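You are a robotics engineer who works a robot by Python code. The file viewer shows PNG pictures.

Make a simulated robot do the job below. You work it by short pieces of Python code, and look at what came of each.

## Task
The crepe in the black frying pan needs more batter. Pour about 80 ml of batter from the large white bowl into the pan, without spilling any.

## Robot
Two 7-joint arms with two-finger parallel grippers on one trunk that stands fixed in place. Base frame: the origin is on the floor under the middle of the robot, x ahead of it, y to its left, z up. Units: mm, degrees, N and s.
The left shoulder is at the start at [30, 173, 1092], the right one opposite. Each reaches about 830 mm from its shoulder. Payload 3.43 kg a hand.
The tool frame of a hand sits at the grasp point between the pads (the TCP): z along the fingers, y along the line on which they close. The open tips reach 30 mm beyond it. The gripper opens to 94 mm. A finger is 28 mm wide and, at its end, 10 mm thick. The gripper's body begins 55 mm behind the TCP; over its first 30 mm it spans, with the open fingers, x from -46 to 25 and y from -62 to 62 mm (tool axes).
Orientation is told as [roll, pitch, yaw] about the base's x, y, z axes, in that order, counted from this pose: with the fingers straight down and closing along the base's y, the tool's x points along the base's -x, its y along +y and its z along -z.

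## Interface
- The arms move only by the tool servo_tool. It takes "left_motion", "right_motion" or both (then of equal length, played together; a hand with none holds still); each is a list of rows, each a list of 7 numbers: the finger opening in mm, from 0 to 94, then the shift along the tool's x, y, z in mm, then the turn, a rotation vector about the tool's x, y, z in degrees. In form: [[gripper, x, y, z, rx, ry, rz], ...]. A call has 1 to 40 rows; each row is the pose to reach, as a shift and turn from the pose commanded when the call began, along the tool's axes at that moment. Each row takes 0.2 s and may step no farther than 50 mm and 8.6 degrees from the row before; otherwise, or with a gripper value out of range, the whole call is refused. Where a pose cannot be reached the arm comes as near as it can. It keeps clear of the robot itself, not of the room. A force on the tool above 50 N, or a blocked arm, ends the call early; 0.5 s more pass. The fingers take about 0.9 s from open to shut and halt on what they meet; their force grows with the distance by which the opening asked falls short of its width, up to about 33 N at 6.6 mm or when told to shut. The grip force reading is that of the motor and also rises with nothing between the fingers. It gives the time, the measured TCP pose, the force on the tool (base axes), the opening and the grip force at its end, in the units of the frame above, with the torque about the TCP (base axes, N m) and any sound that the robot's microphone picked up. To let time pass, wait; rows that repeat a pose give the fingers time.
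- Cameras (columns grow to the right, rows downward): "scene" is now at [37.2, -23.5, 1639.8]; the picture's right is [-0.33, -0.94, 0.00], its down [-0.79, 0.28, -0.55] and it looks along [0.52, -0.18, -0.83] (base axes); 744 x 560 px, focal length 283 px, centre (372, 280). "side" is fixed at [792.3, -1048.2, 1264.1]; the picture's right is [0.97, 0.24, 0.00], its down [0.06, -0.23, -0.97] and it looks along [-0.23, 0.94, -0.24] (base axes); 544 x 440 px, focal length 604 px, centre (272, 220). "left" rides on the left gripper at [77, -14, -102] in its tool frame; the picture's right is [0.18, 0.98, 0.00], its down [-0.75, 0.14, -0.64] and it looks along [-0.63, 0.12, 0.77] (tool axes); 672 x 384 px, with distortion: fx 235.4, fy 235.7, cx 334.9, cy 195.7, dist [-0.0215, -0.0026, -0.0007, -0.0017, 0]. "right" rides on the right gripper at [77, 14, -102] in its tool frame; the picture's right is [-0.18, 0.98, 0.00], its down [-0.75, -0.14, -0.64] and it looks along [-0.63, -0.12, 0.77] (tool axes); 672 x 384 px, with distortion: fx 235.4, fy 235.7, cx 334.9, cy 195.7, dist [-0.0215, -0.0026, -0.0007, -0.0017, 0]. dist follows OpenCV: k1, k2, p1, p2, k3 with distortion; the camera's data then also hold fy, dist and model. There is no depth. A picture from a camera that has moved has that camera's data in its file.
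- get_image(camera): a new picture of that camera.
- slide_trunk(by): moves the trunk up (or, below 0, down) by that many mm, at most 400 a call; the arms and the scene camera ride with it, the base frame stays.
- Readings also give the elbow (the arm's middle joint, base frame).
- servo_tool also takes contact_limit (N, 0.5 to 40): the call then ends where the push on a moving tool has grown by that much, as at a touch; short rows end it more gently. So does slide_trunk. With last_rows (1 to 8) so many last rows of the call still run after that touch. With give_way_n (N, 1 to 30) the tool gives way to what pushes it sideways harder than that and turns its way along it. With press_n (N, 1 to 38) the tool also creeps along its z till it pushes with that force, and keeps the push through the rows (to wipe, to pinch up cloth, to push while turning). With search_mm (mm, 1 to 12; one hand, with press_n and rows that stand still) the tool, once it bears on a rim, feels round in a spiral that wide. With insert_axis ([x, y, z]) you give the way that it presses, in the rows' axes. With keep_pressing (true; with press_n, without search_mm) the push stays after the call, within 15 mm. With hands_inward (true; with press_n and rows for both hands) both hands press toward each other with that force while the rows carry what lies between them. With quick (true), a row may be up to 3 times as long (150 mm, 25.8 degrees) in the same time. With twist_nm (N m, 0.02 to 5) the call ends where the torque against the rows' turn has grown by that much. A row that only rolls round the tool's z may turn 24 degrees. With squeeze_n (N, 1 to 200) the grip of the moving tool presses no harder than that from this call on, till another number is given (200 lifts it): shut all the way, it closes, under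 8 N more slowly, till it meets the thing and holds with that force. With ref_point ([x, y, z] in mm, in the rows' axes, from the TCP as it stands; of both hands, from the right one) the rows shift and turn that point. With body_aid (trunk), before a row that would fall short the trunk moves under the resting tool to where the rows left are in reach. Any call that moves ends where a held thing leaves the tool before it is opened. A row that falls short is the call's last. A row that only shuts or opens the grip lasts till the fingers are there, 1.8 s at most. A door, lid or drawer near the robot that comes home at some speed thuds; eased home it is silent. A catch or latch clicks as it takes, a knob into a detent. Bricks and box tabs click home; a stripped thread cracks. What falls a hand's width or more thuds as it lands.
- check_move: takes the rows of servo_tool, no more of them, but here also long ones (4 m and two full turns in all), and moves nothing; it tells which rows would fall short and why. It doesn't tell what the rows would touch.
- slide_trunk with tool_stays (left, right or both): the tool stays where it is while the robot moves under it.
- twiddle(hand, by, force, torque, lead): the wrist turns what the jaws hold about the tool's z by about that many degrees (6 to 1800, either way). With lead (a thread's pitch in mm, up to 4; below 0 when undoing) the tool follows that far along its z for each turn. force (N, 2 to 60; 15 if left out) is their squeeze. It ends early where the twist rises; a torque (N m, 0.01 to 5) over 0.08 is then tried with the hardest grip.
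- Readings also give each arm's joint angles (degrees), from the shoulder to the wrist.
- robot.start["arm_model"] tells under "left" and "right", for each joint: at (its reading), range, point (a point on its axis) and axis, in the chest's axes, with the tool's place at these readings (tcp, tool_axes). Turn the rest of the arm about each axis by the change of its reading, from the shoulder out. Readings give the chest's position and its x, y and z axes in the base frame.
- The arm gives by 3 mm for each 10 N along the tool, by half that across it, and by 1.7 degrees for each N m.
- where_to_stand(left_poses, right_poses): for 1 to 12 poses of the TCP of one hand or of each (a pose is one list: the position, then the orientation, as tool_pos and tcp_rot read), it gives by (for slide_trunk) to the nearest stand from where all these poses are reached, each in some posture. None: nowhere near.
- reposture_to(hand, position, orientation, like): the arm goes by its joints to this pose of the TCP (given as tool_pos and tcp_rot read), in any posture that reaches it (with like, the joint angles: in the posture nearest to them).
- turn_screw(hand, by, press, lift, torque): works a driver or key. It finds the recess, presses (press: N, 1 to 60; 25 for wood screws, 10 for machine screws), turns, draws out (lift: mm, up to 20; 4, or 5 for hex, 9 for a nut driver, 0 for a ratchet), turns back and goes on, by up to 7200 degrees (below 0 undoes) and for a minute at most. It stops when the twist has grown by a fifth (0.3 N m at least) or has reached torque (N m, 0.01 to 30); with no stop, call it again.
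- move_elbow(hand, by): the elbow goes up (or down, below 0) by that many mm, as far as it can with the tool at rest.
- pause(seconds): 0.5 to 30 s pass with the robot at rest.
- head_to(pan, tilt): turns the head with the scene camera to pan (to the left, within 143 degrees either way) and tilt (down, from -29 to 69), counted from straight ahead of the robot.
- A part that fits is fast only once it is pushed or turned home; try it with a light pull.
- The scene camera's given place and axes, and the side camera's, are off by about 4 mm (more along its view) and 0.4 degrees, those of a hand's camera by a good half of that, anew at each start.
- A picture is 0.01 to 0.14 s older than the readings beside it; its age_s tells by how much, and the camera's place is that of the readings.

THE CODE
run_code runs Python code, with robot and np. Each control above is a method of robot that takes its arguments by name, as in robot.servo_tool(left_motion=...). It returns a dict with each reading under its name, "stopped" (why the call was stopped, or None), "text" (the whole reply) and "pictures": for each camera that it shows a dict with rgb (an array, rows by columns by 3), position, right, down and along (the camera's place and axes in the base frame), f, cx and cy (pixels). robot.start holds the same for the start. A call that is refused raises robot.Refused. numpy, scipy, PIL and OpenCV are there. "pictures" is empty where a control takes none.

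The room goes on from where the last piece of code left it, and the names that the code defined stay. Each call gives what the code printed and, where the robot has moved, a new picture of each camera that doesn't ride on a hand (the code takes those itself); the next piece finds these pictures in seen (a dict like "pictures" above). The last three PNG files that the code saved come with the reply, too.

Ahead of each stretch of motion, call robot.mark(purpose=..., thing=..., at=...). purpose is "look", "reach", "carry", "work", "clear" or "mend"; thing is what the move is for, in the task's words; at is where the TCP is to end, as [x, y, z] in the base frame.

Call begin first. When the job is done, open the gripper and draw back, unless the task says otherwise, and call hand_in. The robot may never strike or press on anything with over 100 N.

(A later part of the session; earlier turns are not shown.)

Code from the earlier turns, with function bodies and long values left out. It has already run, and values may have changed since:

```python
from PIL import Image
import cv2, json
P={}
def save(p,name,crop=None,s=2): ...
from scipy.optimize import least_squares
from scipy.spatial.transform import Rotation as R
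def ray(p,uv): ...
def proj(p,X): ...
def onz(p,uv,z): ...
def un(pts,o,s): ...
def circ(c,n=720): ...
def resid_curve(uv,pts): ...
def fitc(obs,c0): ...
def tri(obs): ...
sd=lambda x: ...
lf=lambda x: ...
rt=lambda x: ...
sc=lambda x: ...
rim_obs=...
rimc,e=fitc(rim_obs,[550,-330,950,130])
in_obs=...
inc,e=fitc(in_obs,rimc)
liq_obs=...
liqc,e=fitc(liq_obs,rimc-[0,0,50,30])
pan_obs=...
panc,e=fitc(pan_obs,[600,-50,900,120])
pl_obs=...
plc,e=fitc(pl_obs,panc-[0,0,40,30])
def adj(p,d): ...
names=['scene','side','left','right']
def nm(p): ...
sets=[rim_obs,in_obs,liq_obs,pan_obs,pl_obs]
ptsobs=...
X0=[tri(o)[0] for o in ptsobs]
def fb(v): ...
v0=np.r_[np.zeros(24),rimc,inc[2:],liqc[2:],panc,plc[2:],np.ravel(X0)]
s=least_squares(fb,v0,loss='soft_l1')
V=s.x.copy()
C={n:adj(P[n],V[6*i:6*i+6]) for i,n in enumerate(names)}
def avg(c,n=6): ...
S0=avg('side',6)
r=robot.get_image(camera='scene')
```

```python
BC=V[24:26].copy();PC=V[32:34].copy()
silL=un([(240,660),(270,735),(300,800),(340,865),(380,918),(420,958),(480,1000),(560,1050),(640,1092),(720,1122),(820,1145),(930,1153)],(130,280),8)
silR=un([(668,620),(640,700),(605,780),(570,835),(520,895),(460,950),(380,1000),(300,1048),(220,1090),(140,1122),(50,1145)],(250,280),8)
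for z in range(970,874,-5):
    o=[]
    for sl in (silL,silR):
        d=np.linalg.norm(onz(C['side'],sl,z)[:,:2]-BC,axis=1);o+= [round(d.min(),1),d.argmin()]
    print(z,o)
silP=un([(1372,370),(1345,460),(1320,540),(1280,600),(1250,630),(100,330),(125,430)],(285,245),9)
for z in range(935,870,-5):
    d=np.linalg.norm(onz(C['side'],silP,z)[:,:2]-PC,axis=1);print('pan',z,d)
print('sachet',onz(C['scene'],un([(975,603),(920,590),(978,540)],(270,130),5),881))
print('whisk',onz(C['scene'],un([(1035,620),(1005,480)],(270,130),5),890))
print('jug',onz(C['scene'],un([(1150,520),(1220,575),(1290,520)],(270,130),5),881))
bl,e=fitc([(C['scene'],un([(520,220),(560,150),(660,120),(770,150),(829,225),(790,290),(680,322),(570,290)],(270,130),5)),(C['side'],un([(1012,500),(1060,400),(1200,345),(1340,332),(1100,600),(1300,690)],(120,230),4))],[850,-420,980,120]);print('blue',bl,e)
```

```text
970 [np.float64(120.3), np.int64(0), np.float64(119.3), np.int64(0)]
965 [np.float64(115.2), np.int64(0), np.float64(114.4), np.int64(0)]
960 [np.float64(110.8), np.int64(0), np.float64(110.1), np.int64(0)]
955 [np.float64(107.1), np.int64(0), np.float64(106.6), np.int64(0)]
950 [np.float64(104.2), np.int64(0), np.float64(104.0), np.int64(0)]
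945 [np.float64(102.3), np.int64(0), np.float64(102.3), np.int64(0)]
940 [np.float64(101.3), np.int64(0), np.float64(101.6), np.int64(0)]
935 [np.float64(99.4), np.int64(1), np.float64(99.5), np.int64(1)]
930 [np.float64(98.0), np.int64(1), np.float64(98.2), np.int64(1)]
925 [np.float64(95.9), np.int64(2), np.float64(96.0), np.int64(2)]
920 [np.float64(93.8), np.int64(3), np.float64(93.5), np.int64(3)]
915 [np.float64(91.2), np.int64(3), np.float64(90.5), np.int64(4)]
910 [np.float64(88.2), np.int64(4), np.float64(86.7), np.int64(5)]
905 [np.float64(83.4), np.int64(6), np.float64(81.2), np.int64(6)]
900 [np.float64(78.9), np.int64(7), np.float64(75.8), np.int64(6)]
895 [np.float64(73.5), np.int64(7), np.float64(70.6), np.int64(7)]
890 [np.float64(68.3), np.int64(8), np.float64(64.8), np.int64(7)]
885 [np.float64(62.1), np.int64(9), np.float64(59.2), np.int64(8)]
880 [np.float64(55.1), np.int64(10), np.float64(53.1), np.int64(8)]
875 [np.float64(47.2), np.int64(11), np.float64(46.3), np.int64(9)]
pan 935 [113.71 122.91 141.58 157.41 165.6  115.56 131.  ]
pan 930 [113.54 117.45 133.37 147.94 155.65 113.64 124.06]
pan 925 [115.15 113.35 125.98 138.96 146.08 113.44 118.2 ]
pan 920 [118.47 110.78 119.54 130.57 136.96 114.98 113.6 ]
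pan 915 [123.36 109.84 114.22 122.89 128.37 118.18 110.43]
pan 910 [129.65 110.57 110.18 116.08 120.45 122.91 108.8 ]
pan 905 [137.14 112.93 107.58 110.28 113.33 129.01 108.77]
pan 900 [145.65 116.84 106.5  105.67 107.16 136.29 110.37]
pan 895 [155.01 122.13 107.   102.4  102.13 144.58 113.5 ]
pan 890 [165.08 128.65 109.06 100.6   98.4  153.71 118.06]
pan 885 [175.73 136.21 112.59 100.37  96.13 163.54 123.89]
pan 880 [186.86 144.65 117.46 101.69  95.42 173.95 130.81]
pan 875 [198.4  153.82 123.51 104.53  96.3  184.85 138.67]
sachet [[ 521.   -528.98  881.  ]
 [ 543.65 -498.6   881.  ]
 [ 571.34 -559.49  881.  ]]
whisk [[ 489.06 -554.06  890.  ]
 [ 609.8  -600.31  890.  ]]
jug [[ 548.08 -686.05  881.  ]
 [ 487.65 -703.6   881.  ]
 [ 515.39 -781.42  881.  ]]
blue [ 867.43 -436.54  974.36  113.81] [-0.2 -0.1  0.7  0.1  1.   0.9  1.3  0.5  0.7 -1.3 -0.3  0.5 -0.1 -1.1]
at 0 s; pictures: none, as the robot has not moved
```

```python
ZR=971.3
prof=np.array([(883.5,54),(890,62.3),(900,73.5),(905,78.8),(910,83.6),(914,86.8),(920,90.6),(930,95.3),(940,98.8),(955,103.6),(969.4,108.6),(971.3,119.5)])
gx,gy=np.meshgrid(np.arange(-120,120.1,1.),np.arange(-120,120.1,1.));gr=np.hypot(gx,gy)
gz=np.interp(gr,prof[:,1],prof[:,0]);gm=gr<108.7
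def vol_level(z): return (np.clip(z-gz,0,None)*gm).sum()/1000
def vol_tilt(th,head=0):
    t=np.radians(th);zl=969.4+head/np.cos(t)-(108.6-gx)*np.tan(t)
    return (np.clip(zl-gz,0,None)*gm).sum()/1000
print('V0',vol_level(914.1))
outp=np.array([(880.5,54),(890,66),(900,77),(905,82),(910,87),(915,90.7),(920,93.5),(930,98),(940,101.3),(968,110.5),(970,120)])
for th in range(20,46,2):
    t=np.radians(th)
    h=(120-outp[:,1])*np.sin(t)+(outp[:,0]-ZR)*np.cos(t); x=-(120-outp[:,1])*np.cos(t)+(outp[:,0]-ZR)*np.sin(t)
    print(th,round(vol_tilt(th)),round(vol_tilt(th,2)),'under',h.min().round(),x[h.argmin()].round())
R0=np.diag([-1.,1,-1])
def rpy2R(r): return R.from_euler('xyz',r,degrees=True).as_matrix()@R0
def R2rpy(M): return R.from_matrix(M@R0.T).as_euler('xyz',degrees=True)
def uvec(phi): return np.array([np.cos(np.radians(phi)),np.sin(np.radians(phi)),0])
Z=np.array([0,0,1.])
def bowlR(phi,th): return R.from_euler('ZY',[phi,th],degrees=True).as_matrix()
al=np.radians(28)
tz=np.array([np.sin(al),0,-np.cos(al)]);ty=np.array([np.cos(al),0,np.sin(al)]);G_R=np.c_[np.cross(ty,tz),ty,tz]
G_p=np.array([-106.0,0,955.0-ZR])   # TCP in bowl frame (origin: rim centre)
LIP=np.array([120.,0,0])
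def tcp_from_center(c,phi,th):
    B=bowlR(phi,th);return np.array(c)+B@G_p,B@G_R
def tcp_from_lip(l,phi,th):
    B=bowlR(phi,th);return np.array(l)+B@(G_p-LIP),B@G_R
def row(base,pose,g):
    p0,M0=base;p,M=pose
    return [float(g)]+[float(a) for a in M0.T@(p-p0)]+[float(a) for a in R.from_matrix(M0.T@M).as_rotvec(degrees=True)]
cur=(np.array(robot.start['right_tool_pos']),rpy2R(robot.start['right_tcp_rot']))
B0=np.r_[BC,ZR]
for phi in (20,30,45):
    g=tcp_from_center(B0,phi,0);pre=(g[0]-70*g[1][:,2],g[1])
    lip=np.r_[PC,990]-20*uvec(phi)
    seq=[pre,g,tcp_from_center(B0+90*Z,phi,0),tcp_from_lip(lip+70*Z,phi,0),tcp_from_lip(lip+20*Z,phi,20),tcp_from_lip(lip,phi,40)]
    print(phi,[ (s_[0].round(),R2rpy(s_[1]).round()) for s_ in seq])
    print(robot.check_move(right_motion=[row(cur,s_,50) for s_ in seq])['text'])
```

```text
V0 502.65990426852727
20 992 1052 under -63.0 -93.0
22 892 950 under -59.0 -95.0
24 798 854 under -56.0 -97.0
26 708 762 under -53.0 -99.0
28 624 675 under -49.0 -101.0
30 545 594 under -46.0 -103.0
32 475 521 under -42.0 -104.0
34 412 454 under -38.0 -105.0
36 356 396 under -35.0 -107.0
38 306 343 under -31.0 -108.0
40 262 296 under -28.0 -94.0
42 223 254 under -24.0 -95.0
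44 188 217 under -21.0 -80.0
20 [(array([ 476., -467., 1017.]), array([ 28.,   0., -70.])), (array([ 507., -456.,  955.]), array([ 28.,   0., -70.])), (array([ 507., -456., 1045.]), array([ 28.,   0., -70.])), (array([ 485., -188., 1044.]), array([ 28.,   0., -70.])), (array([ 493., -186., 1072.]), array([  8.,   0., -70.])), (array([ 525., -174., 1123.]), array([-12.,   0., -70.]))]
every row is in reach
30 [(array([ 486., -489., 1017.]), array([ 28.,   0., -60.])), (array([ 514., -472.,  955.]), array([ 28.,   0., -60.])), (array([ 514., -472., 1045.]), array([ 28.,   0., -60.])), (array([ 503., -227., 1044.]), array([ 28.,   0., -60.])), (array([ 510., -223., 1072.]), array([  8.,   0., -60.])), (array([ 540., -206., 1123.]), array([-12.,   0., -60.]))]
every row is in reach
45 [(array([ 508., -518., 1017.]), array([ 28.,   0., -45.])), (array([ 531., -494.,  955.]), array([ 28.,   0., -45.])), (array([ 531., -494., 1045.]), array([ 28.,   0., -45.])), (array([ 542., -278., 1044.]), array([ 28.,   0., -45.])), (array([ 548., -273., 1072.]), array([  8.,   0., -45.])), (array([ 572., -248., 1123.]), array([-12.,   0., -45.]))]
every row is in reach
at 0 s; pictures: scene, side
```

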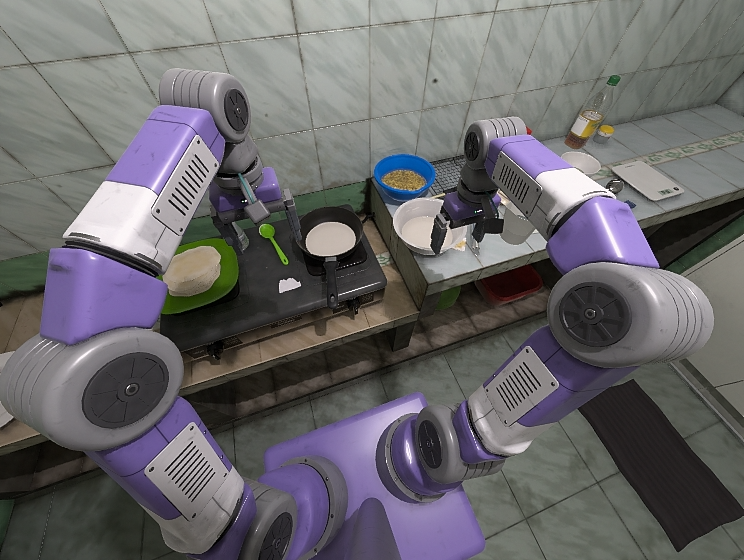

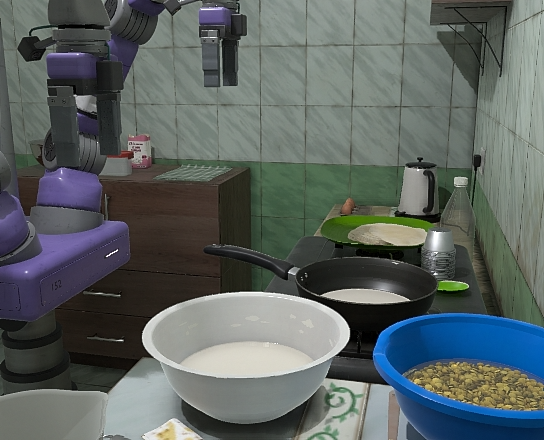

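```python
from scipy.spatial.transform import Slerp
SC0=avg('scene',6);LF0=avg('left',6)
PHI=30
cmd=(np.array([372.2,-338.3,1184.0]),rpy2R([0,0,0]))
def ease(t): return t*t*(3-2*t)
def play(poses,g,**kw):
    global cmd,last
    gs=g if hasattr(g,'__len__') else [g]*len(poses)
    r=robot.servo_tool(right_motion=[row(cmd,p,gg) for p,gg in zip(poses,gs)],**kw)
    last=r
    if r['stopped']:
        print('STOPPED',r['stopped']);cmd=(np.array(r['right_tool_pos']),rpy2R(r['right_tcp_rot']))
    else: cmd=poses[-1]
    return r
def show(r): print({k:r[k] for k in r if k.startswith('right_') or k in('time','stopped','sound')})
def bez(pts,t):
    pts=[np.array(p,float) for p in pts]
    while len(pts)>1: pts=[a*(1-t)+b*t for a,b in zip(pts[:-1],pts[1:])]
    return pts[0]
def slerp(A,B,t): return A@R.from_rotvec(R.from_matrix(A.T@B).as_rotvec()*t).as_matrix()
grasp=tcp_from_center(B0,PHI,0);pre=(grasp[0]-70*grasp[1][:,2],grasp[1])
n=15
ts=[ease((i+1)/n) for i in range(n)]
poses=[(bez([cmd[0],pre[0]-80*pre[1][:,2],pre[0]],t),slerp(cmd[1],pre[1],t)) for t in ts]
robot.mark(purpose='reach',thing='large white bowl',at=[float(a) for a in grasp[0]])
r=play(poses,[94-46*t for t in ts]);print(r['text']);print(pre[0],R2rpy(pre[1]))
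H1=robot.get_image(camera='right')['pictures']['right']
def overlay(p,cam,curves,name,crop=None,s=2):
    im=Image.fromarray(np.array(p['rgb']).astype(np.uint8))
    o=np.array(crop[:2]) if crop else np.zeros(2)
    if crop: im=im.crop(crop)
    a=np.array(im.resize((im.width*s,im.height*s),Image.LANCZOS))
    for X in curves:
        X=np.atleast_2d(X);D=X-np.array(cam['position']);X=X[(D@np.array(cam['along']))/np.linalg.norm(D,axis=1)>0.42]
        if len(X)==0: continue
        for u in (proj(cam,X)+.5-o)*s: cv2.circle(a,(int(round(u[0])),int(round(u[1]))),1,(255,0,0),-1)
    Image.fromarray(a).save(name)
overlay(H1,H1,[circ([*BC,ZR,119.8],120),circ([*BC,969.4,108.6],120),circ([*BC,914.1,86.8],90)],'a.png')
```

```text
time: 3.8
left_tool_pos: [428.2, 41.5, 1269.5]
left_tcp_rot: [-0.1, 0.1, 0.0]
left_ft_force: [0.8, -0.2, 0.1]
left_torque: [-0.02, 0.01, 0.0]
left_width: 94.1
left_grip_force: 0.0
left_joint angles: [-31.0, 26.5, 2.9, 62.4, -18.3, 102.0, 31.6]
left_elbow: [180.3, 180.5, 1380.5]
right_tool_pos: [484.9, -489.3, 1016.5]
right_tcp_rot: [28.0, 0.4, -60.2]
right_ft_force: [0.0, 0.2, 1.0]
right_torque: [0.0, 0.0, -0.01]
right_width: 46.8
right_grip_force: 0.0
right_joint angles: [34.1, 28.7, -8.0, 76.4, 19.0, 54.8, 7.4]
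right_elbow: [179.1, -366.2, 1305.5]
right joints allow a turn about the tool's z of: [180.0, -220.0]
trunk travel left (down, up): [-209.0, 201.0]
chest position: [-0.0, 0.6, 1091.5]
chest axes: [[1.0, 0.0, 0.0], [0.0, 1.0, 0.0], [0.0, 0.0, 1.0]]
head pan, tilt: [-19.3, 56.6]
[ 486.04 -488.81 1016.81] [ 28.   0. -60.]
at 4 s; pictures: scene, side, a.png
```

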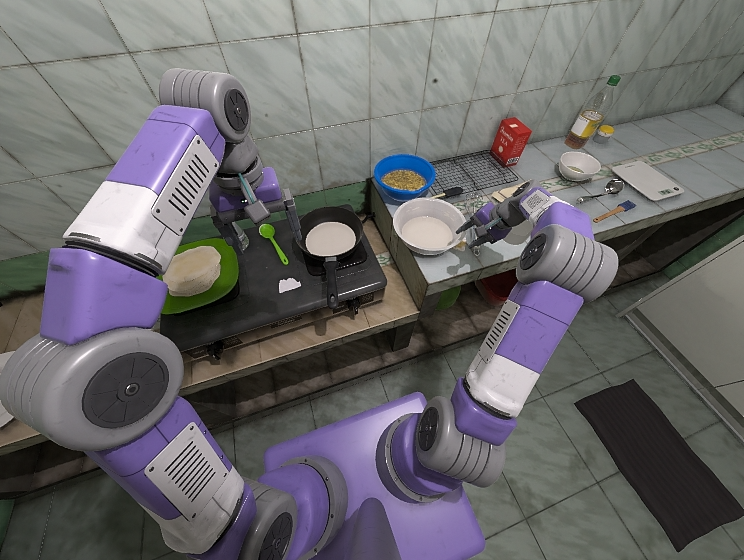

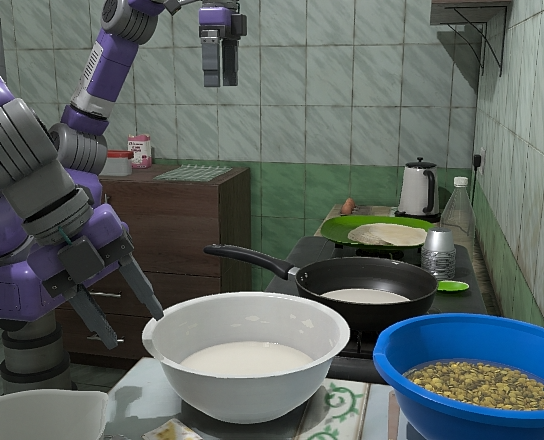

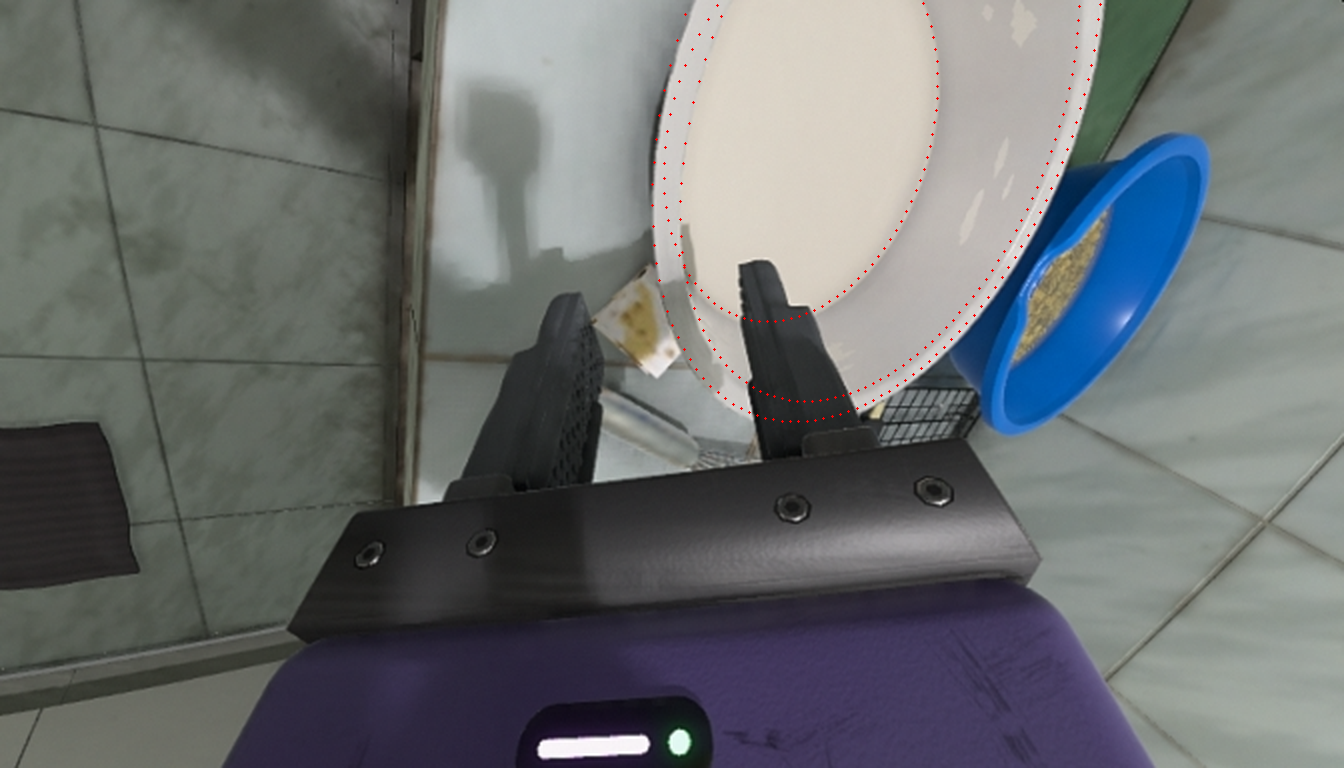

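```python
def tool_hit(p,pose,uv,axis,val):
    d=ray(p,uv)@pose[1];o=pose[1].T@(np.array(p['position'])-pose[0])
    return o+d*((val-o[axis])/d[:,axis:axis+1])
def meas(r): return (np.array(r['right_tool_pos']),rpy2R(r['right_tcp_rot']))
M1=meas(last)
print(M1[1].T@(H1['position']-M1[0]))
print(tool_hit(P['right'],meas(robot.start),un([(510,306),(540,370),(527,412),(505,492),(418,490)],(0,0),2),1,-47))
print(tool_hit(H1,M1,un([(738,265),(750,382),(762,458),(581,293),(604,350),(601,402)],(0,0),2),0,-14))
save(H1,'a.png',(210,110,450,270),6)
save(seen['side'],'b.png',(40,200,200,380),6)
save(P['right'],'c.png',(390,110,540,250),7)
```

```text
[  76.38   14.43 -101.7 ]
[[ 13.69 -47.    26.72]
 [-11.6  -47.    27.2 ]
 [-12.38 -47.     6.92]
 [-14.67 -47.   -21.95]
 [ 13.04 -47.   -42.87]]
[[-14.    26.58  83.99]
 [-14.    21.53   6.8 ]
 [-14.    20.65 -23.02]
 [-14.   -42.09  83.22]
 [-14.   -26.46  35.94]
 [-14.   -24.28   7.53]]
at 4 s; pictures: a.png, b.png, c.png
```

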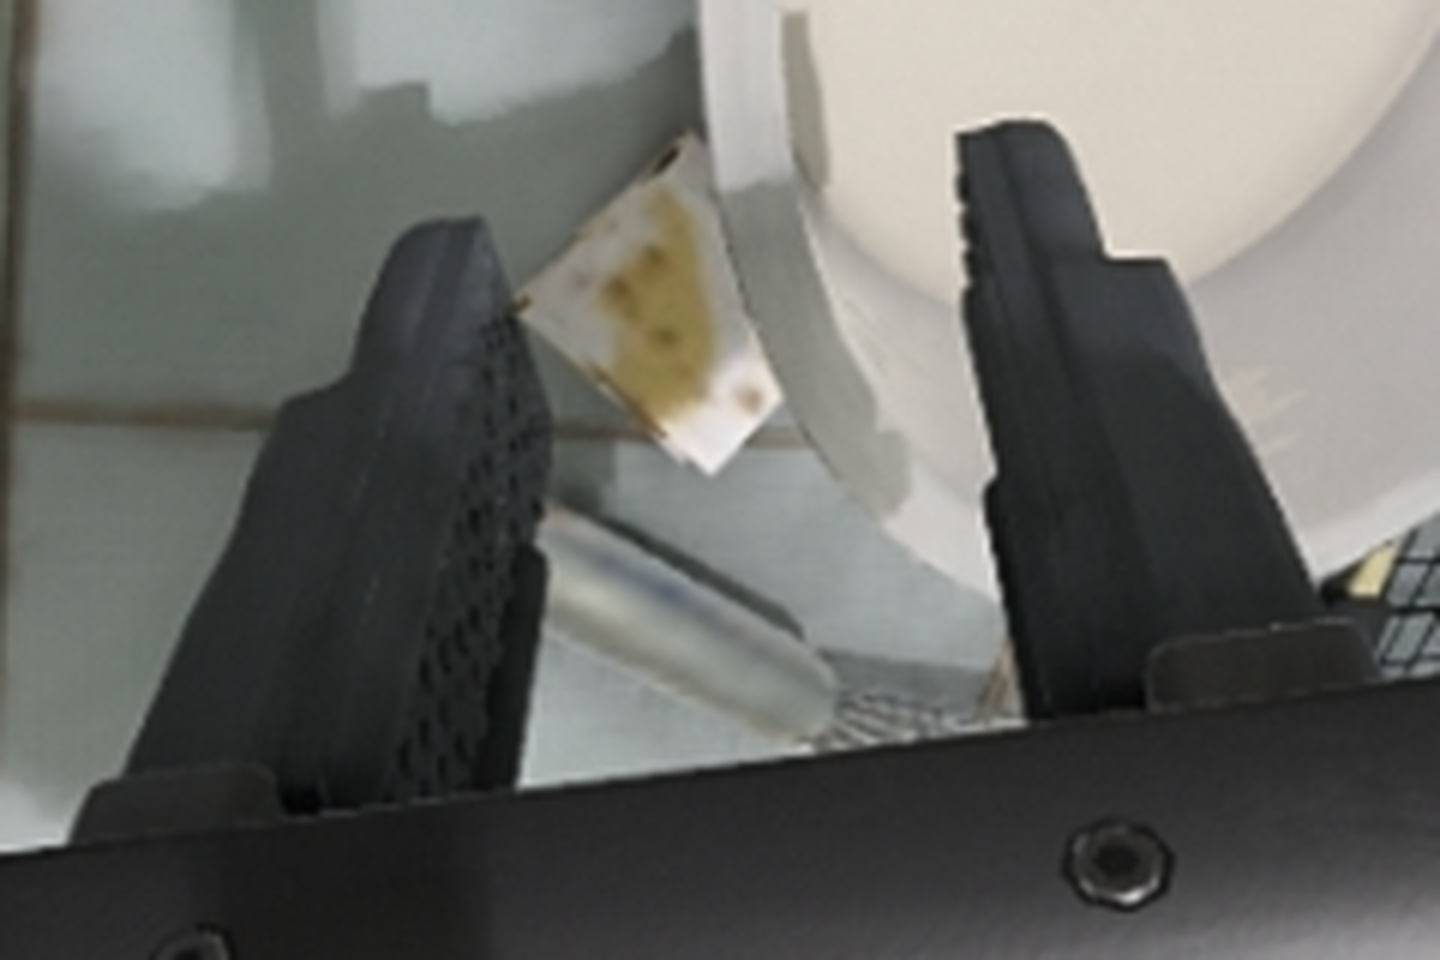

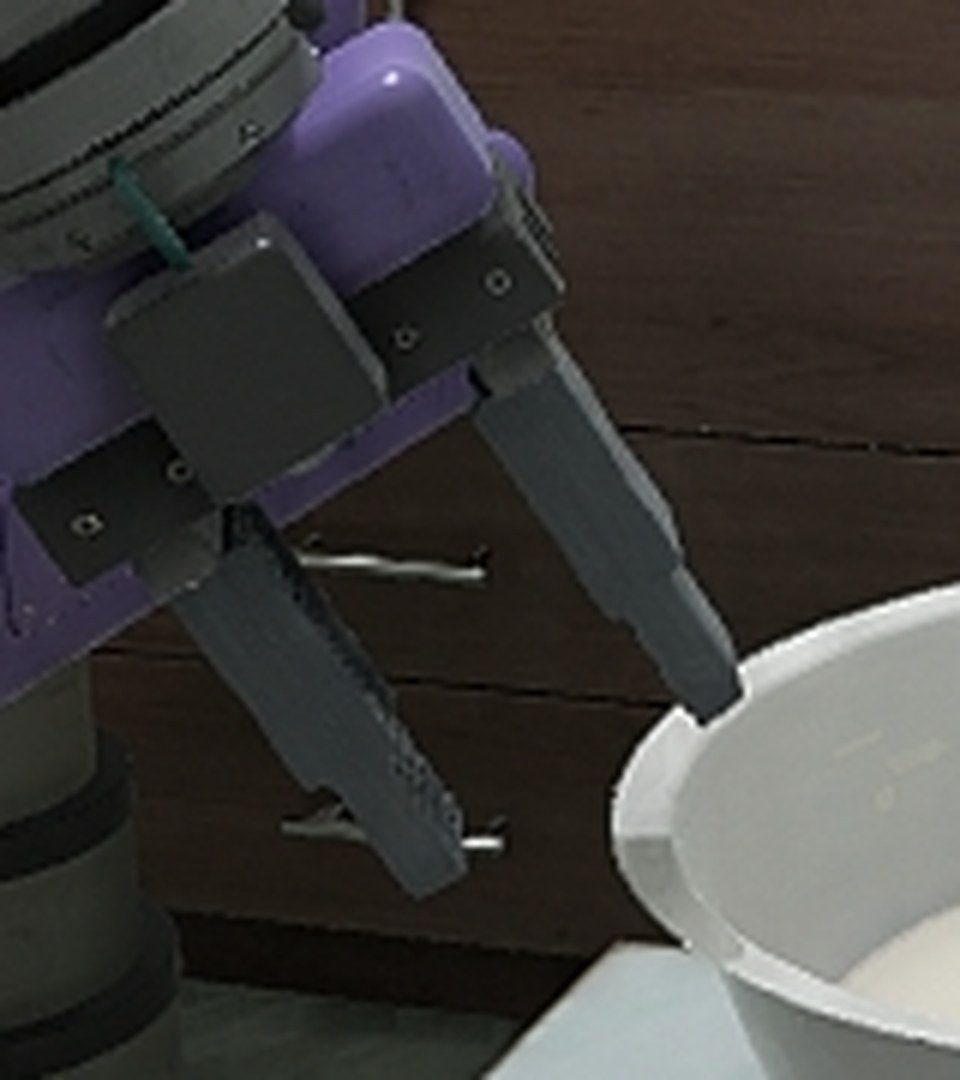

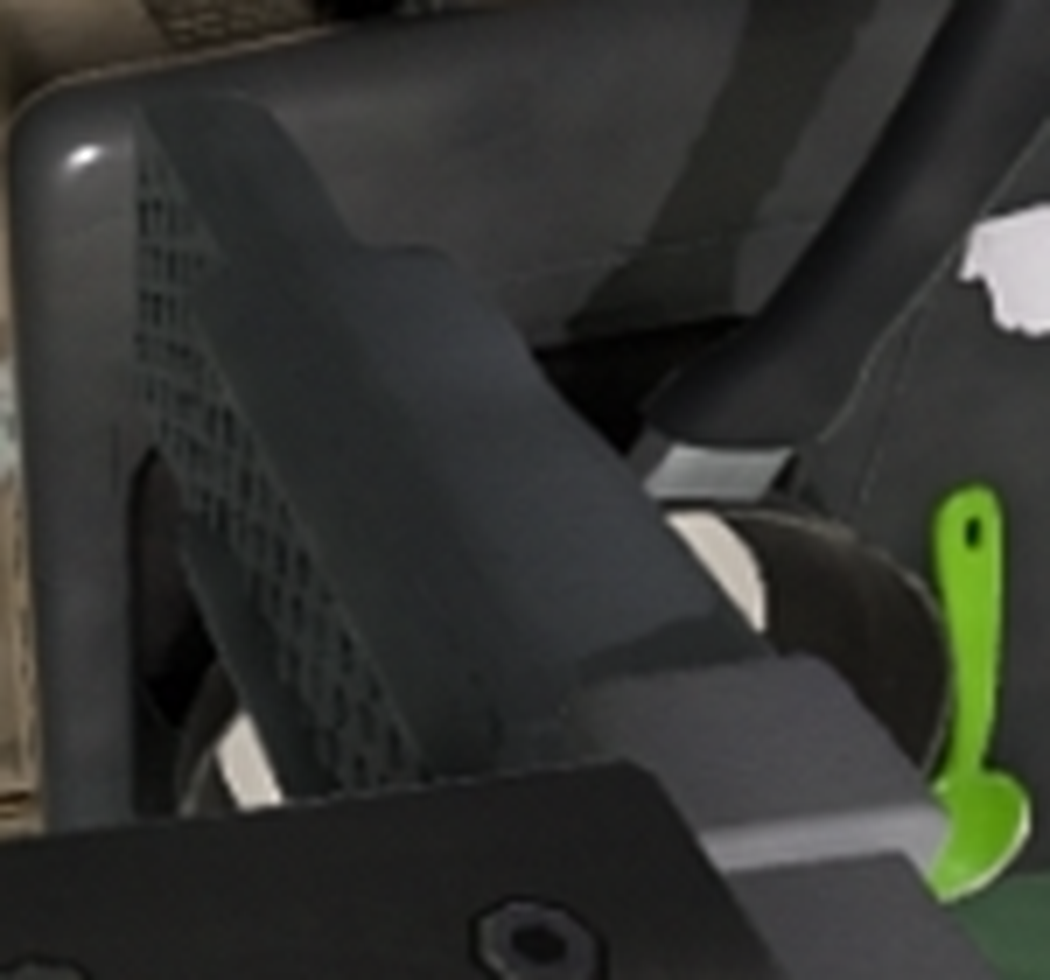

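```python
SC1=avg('scene',4);S1=avg('side',6)
grasp=(grasp[0]+1.5*uvec(PHI)+1.5*grasp[1][:,2],grasp[1])
n=8;ts=[ease((i+1)/n) for i in range(n)]
poses=[(cmd[0]*(1-t)+grasp[0]*t,grasp[1]) for t in ts]
gs=[48,48,44,40,36,32,28,24]
r=play(poses+[grasp,grasp],gs+[0,0]);show(r)
H2=robot.get_image(camera='right')['pictures']['right']
overlay(H2,H2,[circ([*BC,ZR,119.8],120),circ([*BC,969.4,108.6],120),circ([*BC,914.1,86.8],90)],'a.png')
S2=robot.get_image(camera='side')['pictures']['side']
overlay(S2,C['side'],[circ([*BC,ZR,119.8],120)],'b.png',(60,230,380,440),4)
```

```text
{'stopped': None, 'time': 6.3, 'right_tool_pos': [517.2, -470.9, 953.3], 'right_tcp_rot': [28.3, 0.1, -60.1], 'right_ft_force': [2.3, 1.3, 2.0], 'right_mean force': [2.48, 0.41, 2.29], 'right_torque': [0.1, -0.03, -0.05], 'right_width': 14.1, 'right_grip_force': 33.2, 'right_joint angles': [33.5, 36.6, -6.6, 75.8, 20.7, 47.1, 6.4], 'right_elbow': [216.4, -374.2, 1271.5]}
at 6 s; pictures: scene, side, a.png, b.png
```

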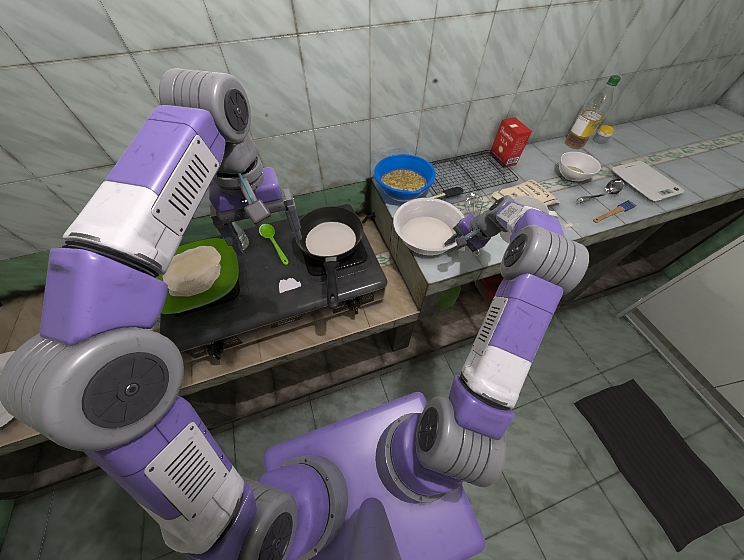

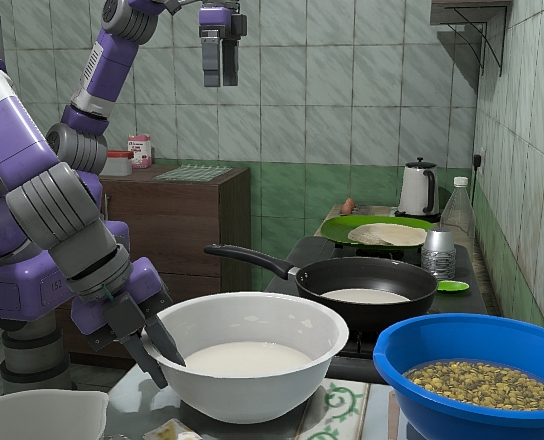

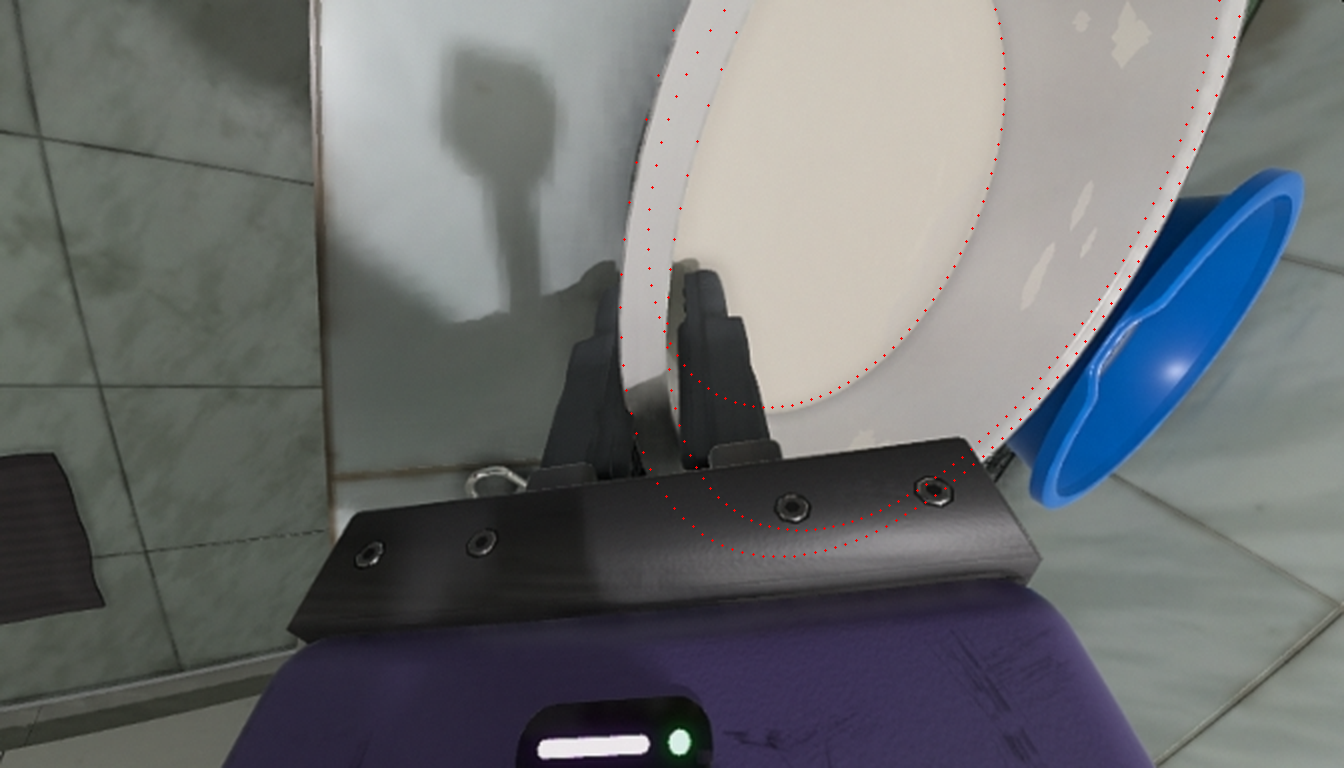

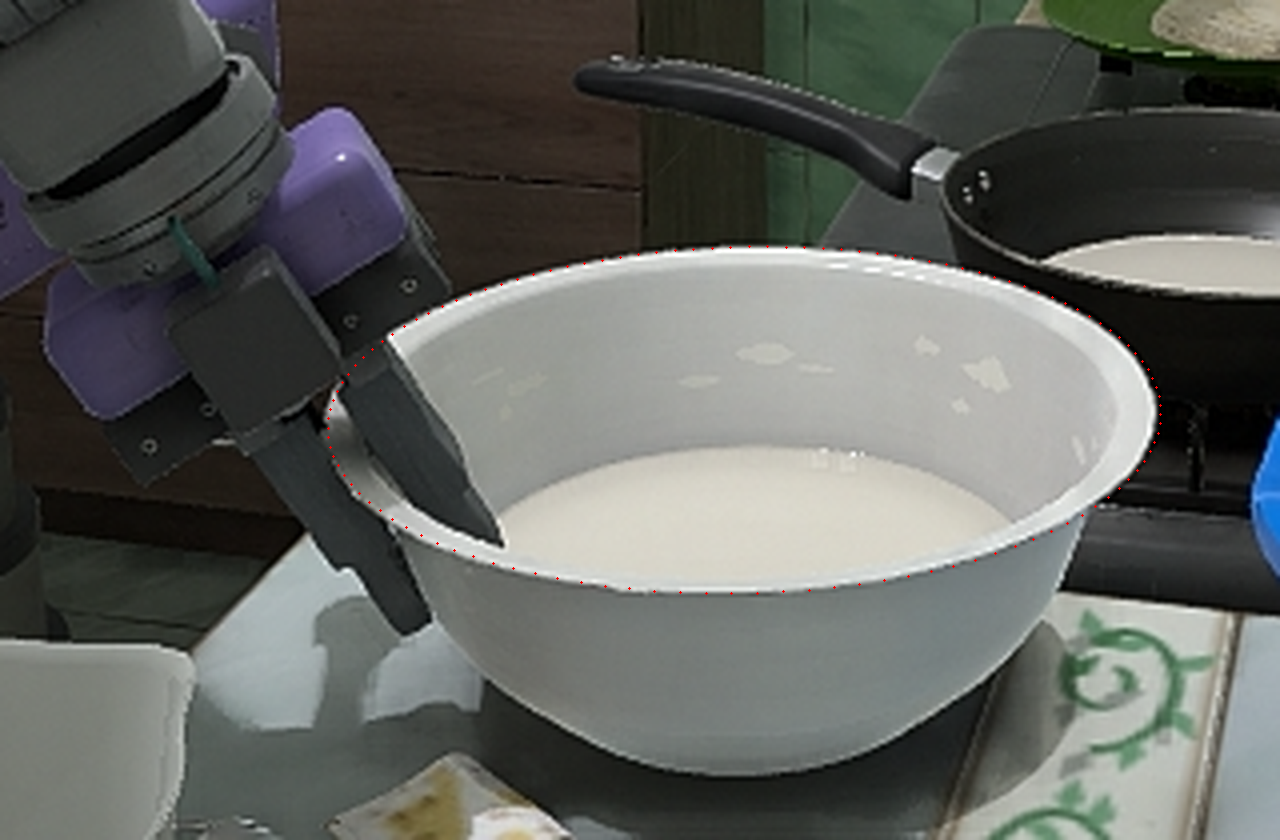

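```python
robot.mark(purpose='carry',thing='large white bowl',at=[530.,-211.,1070.])
n=8;ts=[ease((i+1)/n) for i in range(n)]
poses=[(grasp[0]+40*t*Z,grasp[1]) for t in ts]
r=play(poses,0);show(r)
H3=robot.get_image(camera='right')['pictures']['right']
overlay(H3,H3,[circ([*BC,ZR+40,119.8],120),circ([*BC,914.1+40,86.8],90)],'a.png')
S3=robot.get_image(camera='side')['pictures']['side']
overlay(S3,C['side'],[circ([*BC,ZR+40,119.8],120)],'b.png',(60,230,380,440),4)
```

```text
{'stopped': None, 'time': 8.5, 'right_tool_pos': [516.8, -472.1, 991.2], 'right_tcp_rot': [27.8, 0.3, -60.2], 'right_ft_force': [-0.6, 0.4, -5.6], 'right_torque': [-0.35, 0.5, -0.01], 'right_width': 14.1, 'right_grip_force': 32.9, 'right_joint angles': [31.4, 33.6, -7.9, 73.9, 18.7, 52.0, 9.8], 'right_elbow': [204.8, -363.7, 1288.8]}
at 8 s; pictures: scene, side, a.png, b.png
```

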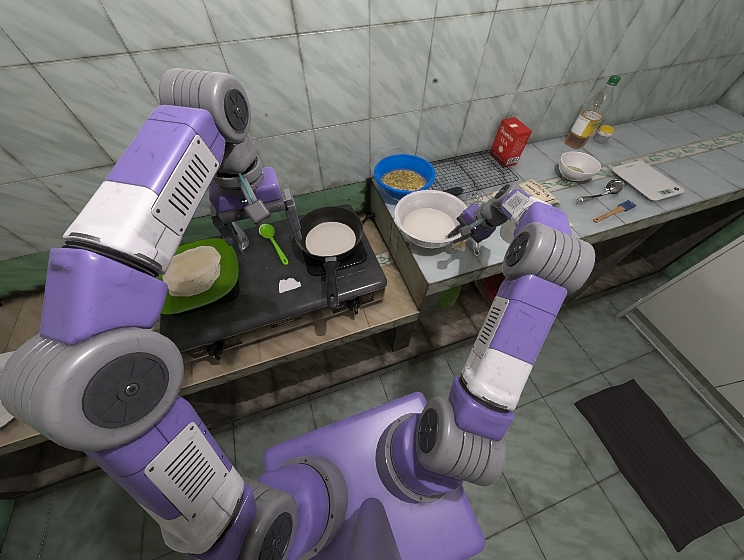

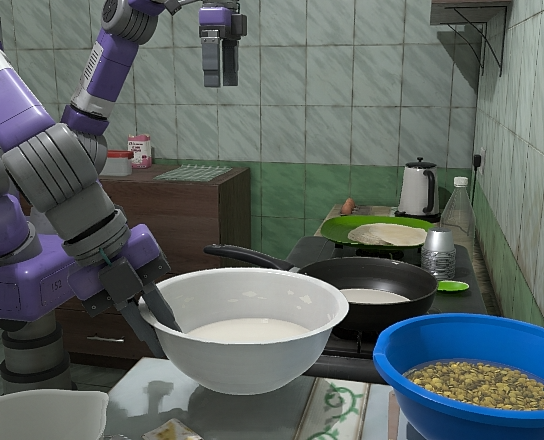

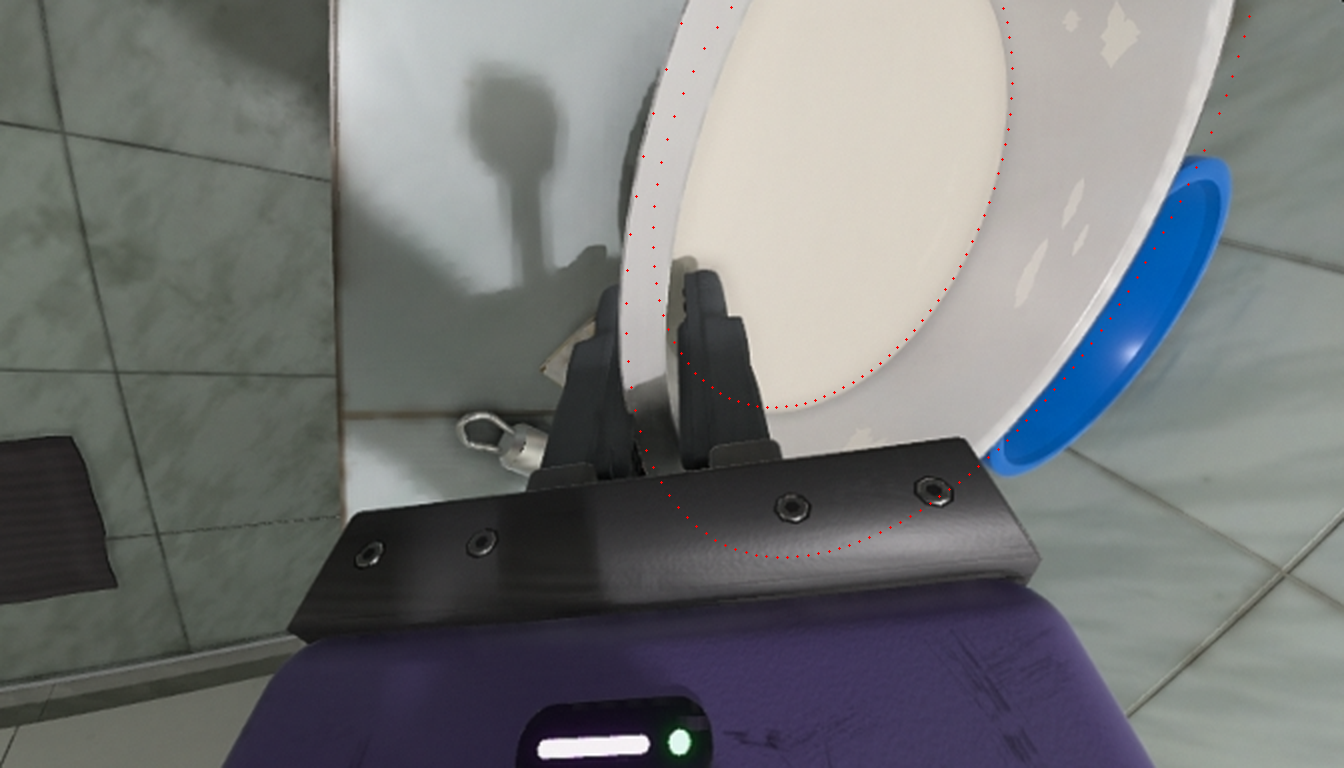

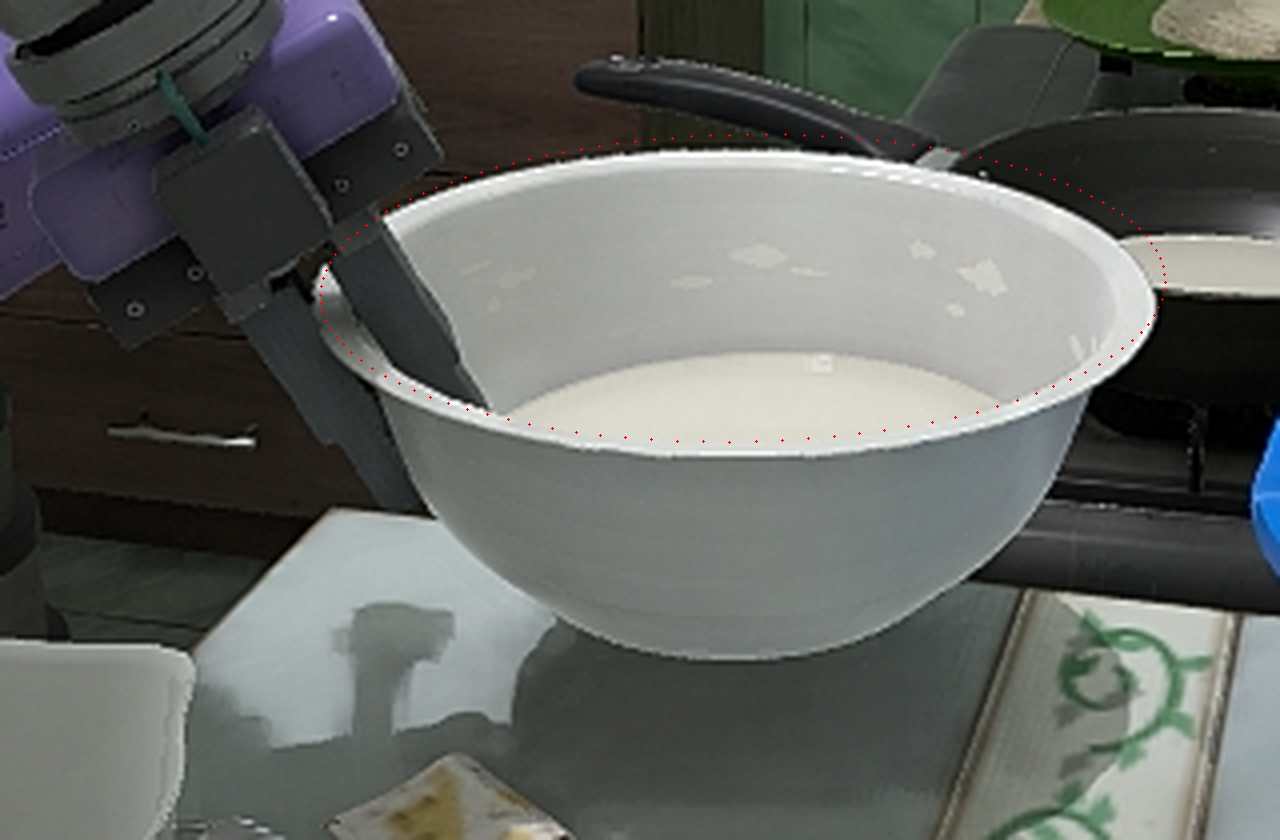

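```python
G_p=bowlR(PHI,0).T@(grasp[0]-B0);G_p0=G_p.copy();G_R0=G_R.copy()
def circ3(c,B,rad,dz=0,n=720):
    t=np.linspace(0,2*np.pi,n)
    return np.array(c)+np.c_[rad*np.cos(t),rad*np.sin(t),np.full(n,dz)]@B.T
def fit_bowl(obs,c0,th0,tcp):
    def f(v):
        B=R.from_euler('ZYX',[PHI,v[3],v[4]],degrees=True).as_matrix()
        return np.concatenate([resid_curve(proj(p,circ3(v[:3],B,119.8)),pts) for p,pts in obs]+[(v[:3]+B@G_p0-tcp)/3])
    s=least_squares(f,np.r_[c0,th0,0.1]);return s.x,s.fun
x,e=fit_bowl([(C['side'],un([(313,305),(400,208),(500,176),(620,155),(740,150),(860,158),(1000,188),(1100,232),(1157,305),(1110,375),(1000,423),(880,448),(740,457),(600,448),(470,421),(370,378)],(60,230),4))],B0+35*Z,1.,np.array(last['right_tool_pos']));print(x,e)
Bq=bowlR(PHI,x[3]);G_p=Bq.T@(cmd[0]-x[:3]);G_R=Bq.T@cmd[1];c_now=x[:3].copy();th_now=x[3];print(G_p,G_p0)
hd=np.array([442-PC[0],-46-PC[1],0]);hd/=np.linalg.norm(hd);hn=np.cross(hd,Z)
d=ray(C['side'],un([(345,65),(420,58),(500,72),(570,97),(640,120),(690,135),(715,152)],(120,230),4));o=C['side']['position']
HT=o+d*((np.r_[PC,0]-o)@hn/(d@hn))[:,None];print(HT)
HP=np.concatenate([np.linspace(a,b,6) for a,b in zip(HT[:-1],HT[1:])]);HP=np.r_[HP+14*hn,HP-14*hn]
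dense=np.concatenate([np.linspace(a,b,15) for a,b in zip(np.r_[[[880.5,0]],outp[:-1]],outp)])
def clear(c,th):
    out=[]
    for X in (circ([*PC,935,115.5],180),HP,circ(bl,90)):
        L=(X-c)@bowlR(PHI,th);q=np.c_[L[:,2]+ZR,np.hypot(L[:,0],L[:,1])]
        out.append(round(float(np.linalg.norm(q[:,None]-dense[None],axis=2).min())))
    return out
U=uvec(PHI)
def lip_at(th): return np.r_[PC,np.interp(th,[0,10,20,26,32,40],[1065,1042,1018,1004,993,985])]+3*U
def cen_at(th): return lip_at(th)-bowlR(PHI,th)@LIP
def pose_at(th): return tcp_from_center(cen_at(th),PHI,th)
for th in (0,10,20,26,30,32,35,38,40): print(th,cen_at(th).round(),clear(cen_at(th),th),pose_at(th)[0].round())
n=30;TH1=25
path=[]
for i in range(n):
    s_=(i+1)/n;t=ease(s_)
    c=bez([c_now,c_now+[0,20,85],cen_at(TH1)+[-5,-60,25],cen_at(TH1)],t)
    th=th_now+(TH1-th_now)*ease(np.clip((s_-.45)/.55,0,1))
    path.append((c,th))
    if i%3==2: print(c.round(),round(th,1),clear(c,th),(c+bowlR(PHI,th)@LIP).round())
poses=[tcp_from_center(c,PHI,th) for c,th in path]
print(robot.check_move(right_motion=[row(cmd,p,0) for p in poses+[pose_at(32),pose_at(38),pose_at(42)]])['text'])
```

```text
[ 604.32 -420.14 1006.5     1.6    -0.1 ] [-0.02  0.09 -0.21  0.22  0.24  0.17 -0.29 -0.45  0.16 -0.19 -0.3  -0.03  0.12  0.1   0.03 -0.01 -0.91 -0.06  0.19]
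[-101.31   -0.33  -15.66] [-103.8     0.    -17.62]
[[418.96 -41.1  950.46]
 [458.02 -49.41 958.76]
 [498.12 -57.93 957.38]
 [532.16 -65.16 950.36]
 [565.39 -72.22 944.42]
 [588.62 -77.16 940.91]
 [600.13 -79.6  934.91]]
0 [ 615. -163. 1065.] [39, 41, 165] [ 527. -214. 1049.]
10 [ 617. -162. 1063.] [34, 39, 161] [ 528. -213. 1065.]
20 [ 621. -159. 1059.] [26, 36, 156] [ 534. -210. 1079.]
26 [ 626. -157. 1057.] [22, 34, 153] [ 541. -206. 1087.]
30 [ 629. -155. 1057.] [21, 35, 151] [ 546. -203. 1094.]
32 [ 631. -154. 1057.] [20, 35, 151] [ 549. -201. 1097.]
35 [ 634. -152. 1059.] [22, 37, 151] [ 554. -198. 1104.]
38 [ 637. -150. 1061.] [24, 39, 150] [ 560. -195. 1111.]
40 [ 639. -149. 1062.] [25, 40, 150] [ 564. -193. 1115.]
[ 604. -418. 1013.] 1.6 [123, 218, 46] [ 708. -358. 1010.]
[ 605. -409. 1030.] 1.6 [123, 216, 54] [ 709. -349. 1027.]
[ 606. -387. 1049.] 1.6 [113, 206, 63] [ 710. -327. 1046.]
[ 609. -351. 1065.] 1.6 [95, 182, 76] [ 713. -291. 1061.]
[ 613. -304. 1073.] 2.1 [71, 145, 93] [ 717. -244. 1069.]
[ 617. -254. 1074.] 5.9 [48, 106, 114] [ 720. -194. 1062.]
[ 620. -210. 1070.] 11.7 [36, 74, 133] [ 722. -152. 1046.]
[ 623. -180. 1064.] 18.0 [29, 52, 144] [ 722. -122. 1027.]
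[ 624. -163. 1059.] 23.0 [24, 39, 151] [ 720. -107. 1012.]
[ 625. -157. 1057.] 25.0 [22, 35, 153] [ 719. -103. 1006.]
every row is in reach
at 8 s; pictures: scene, side
```

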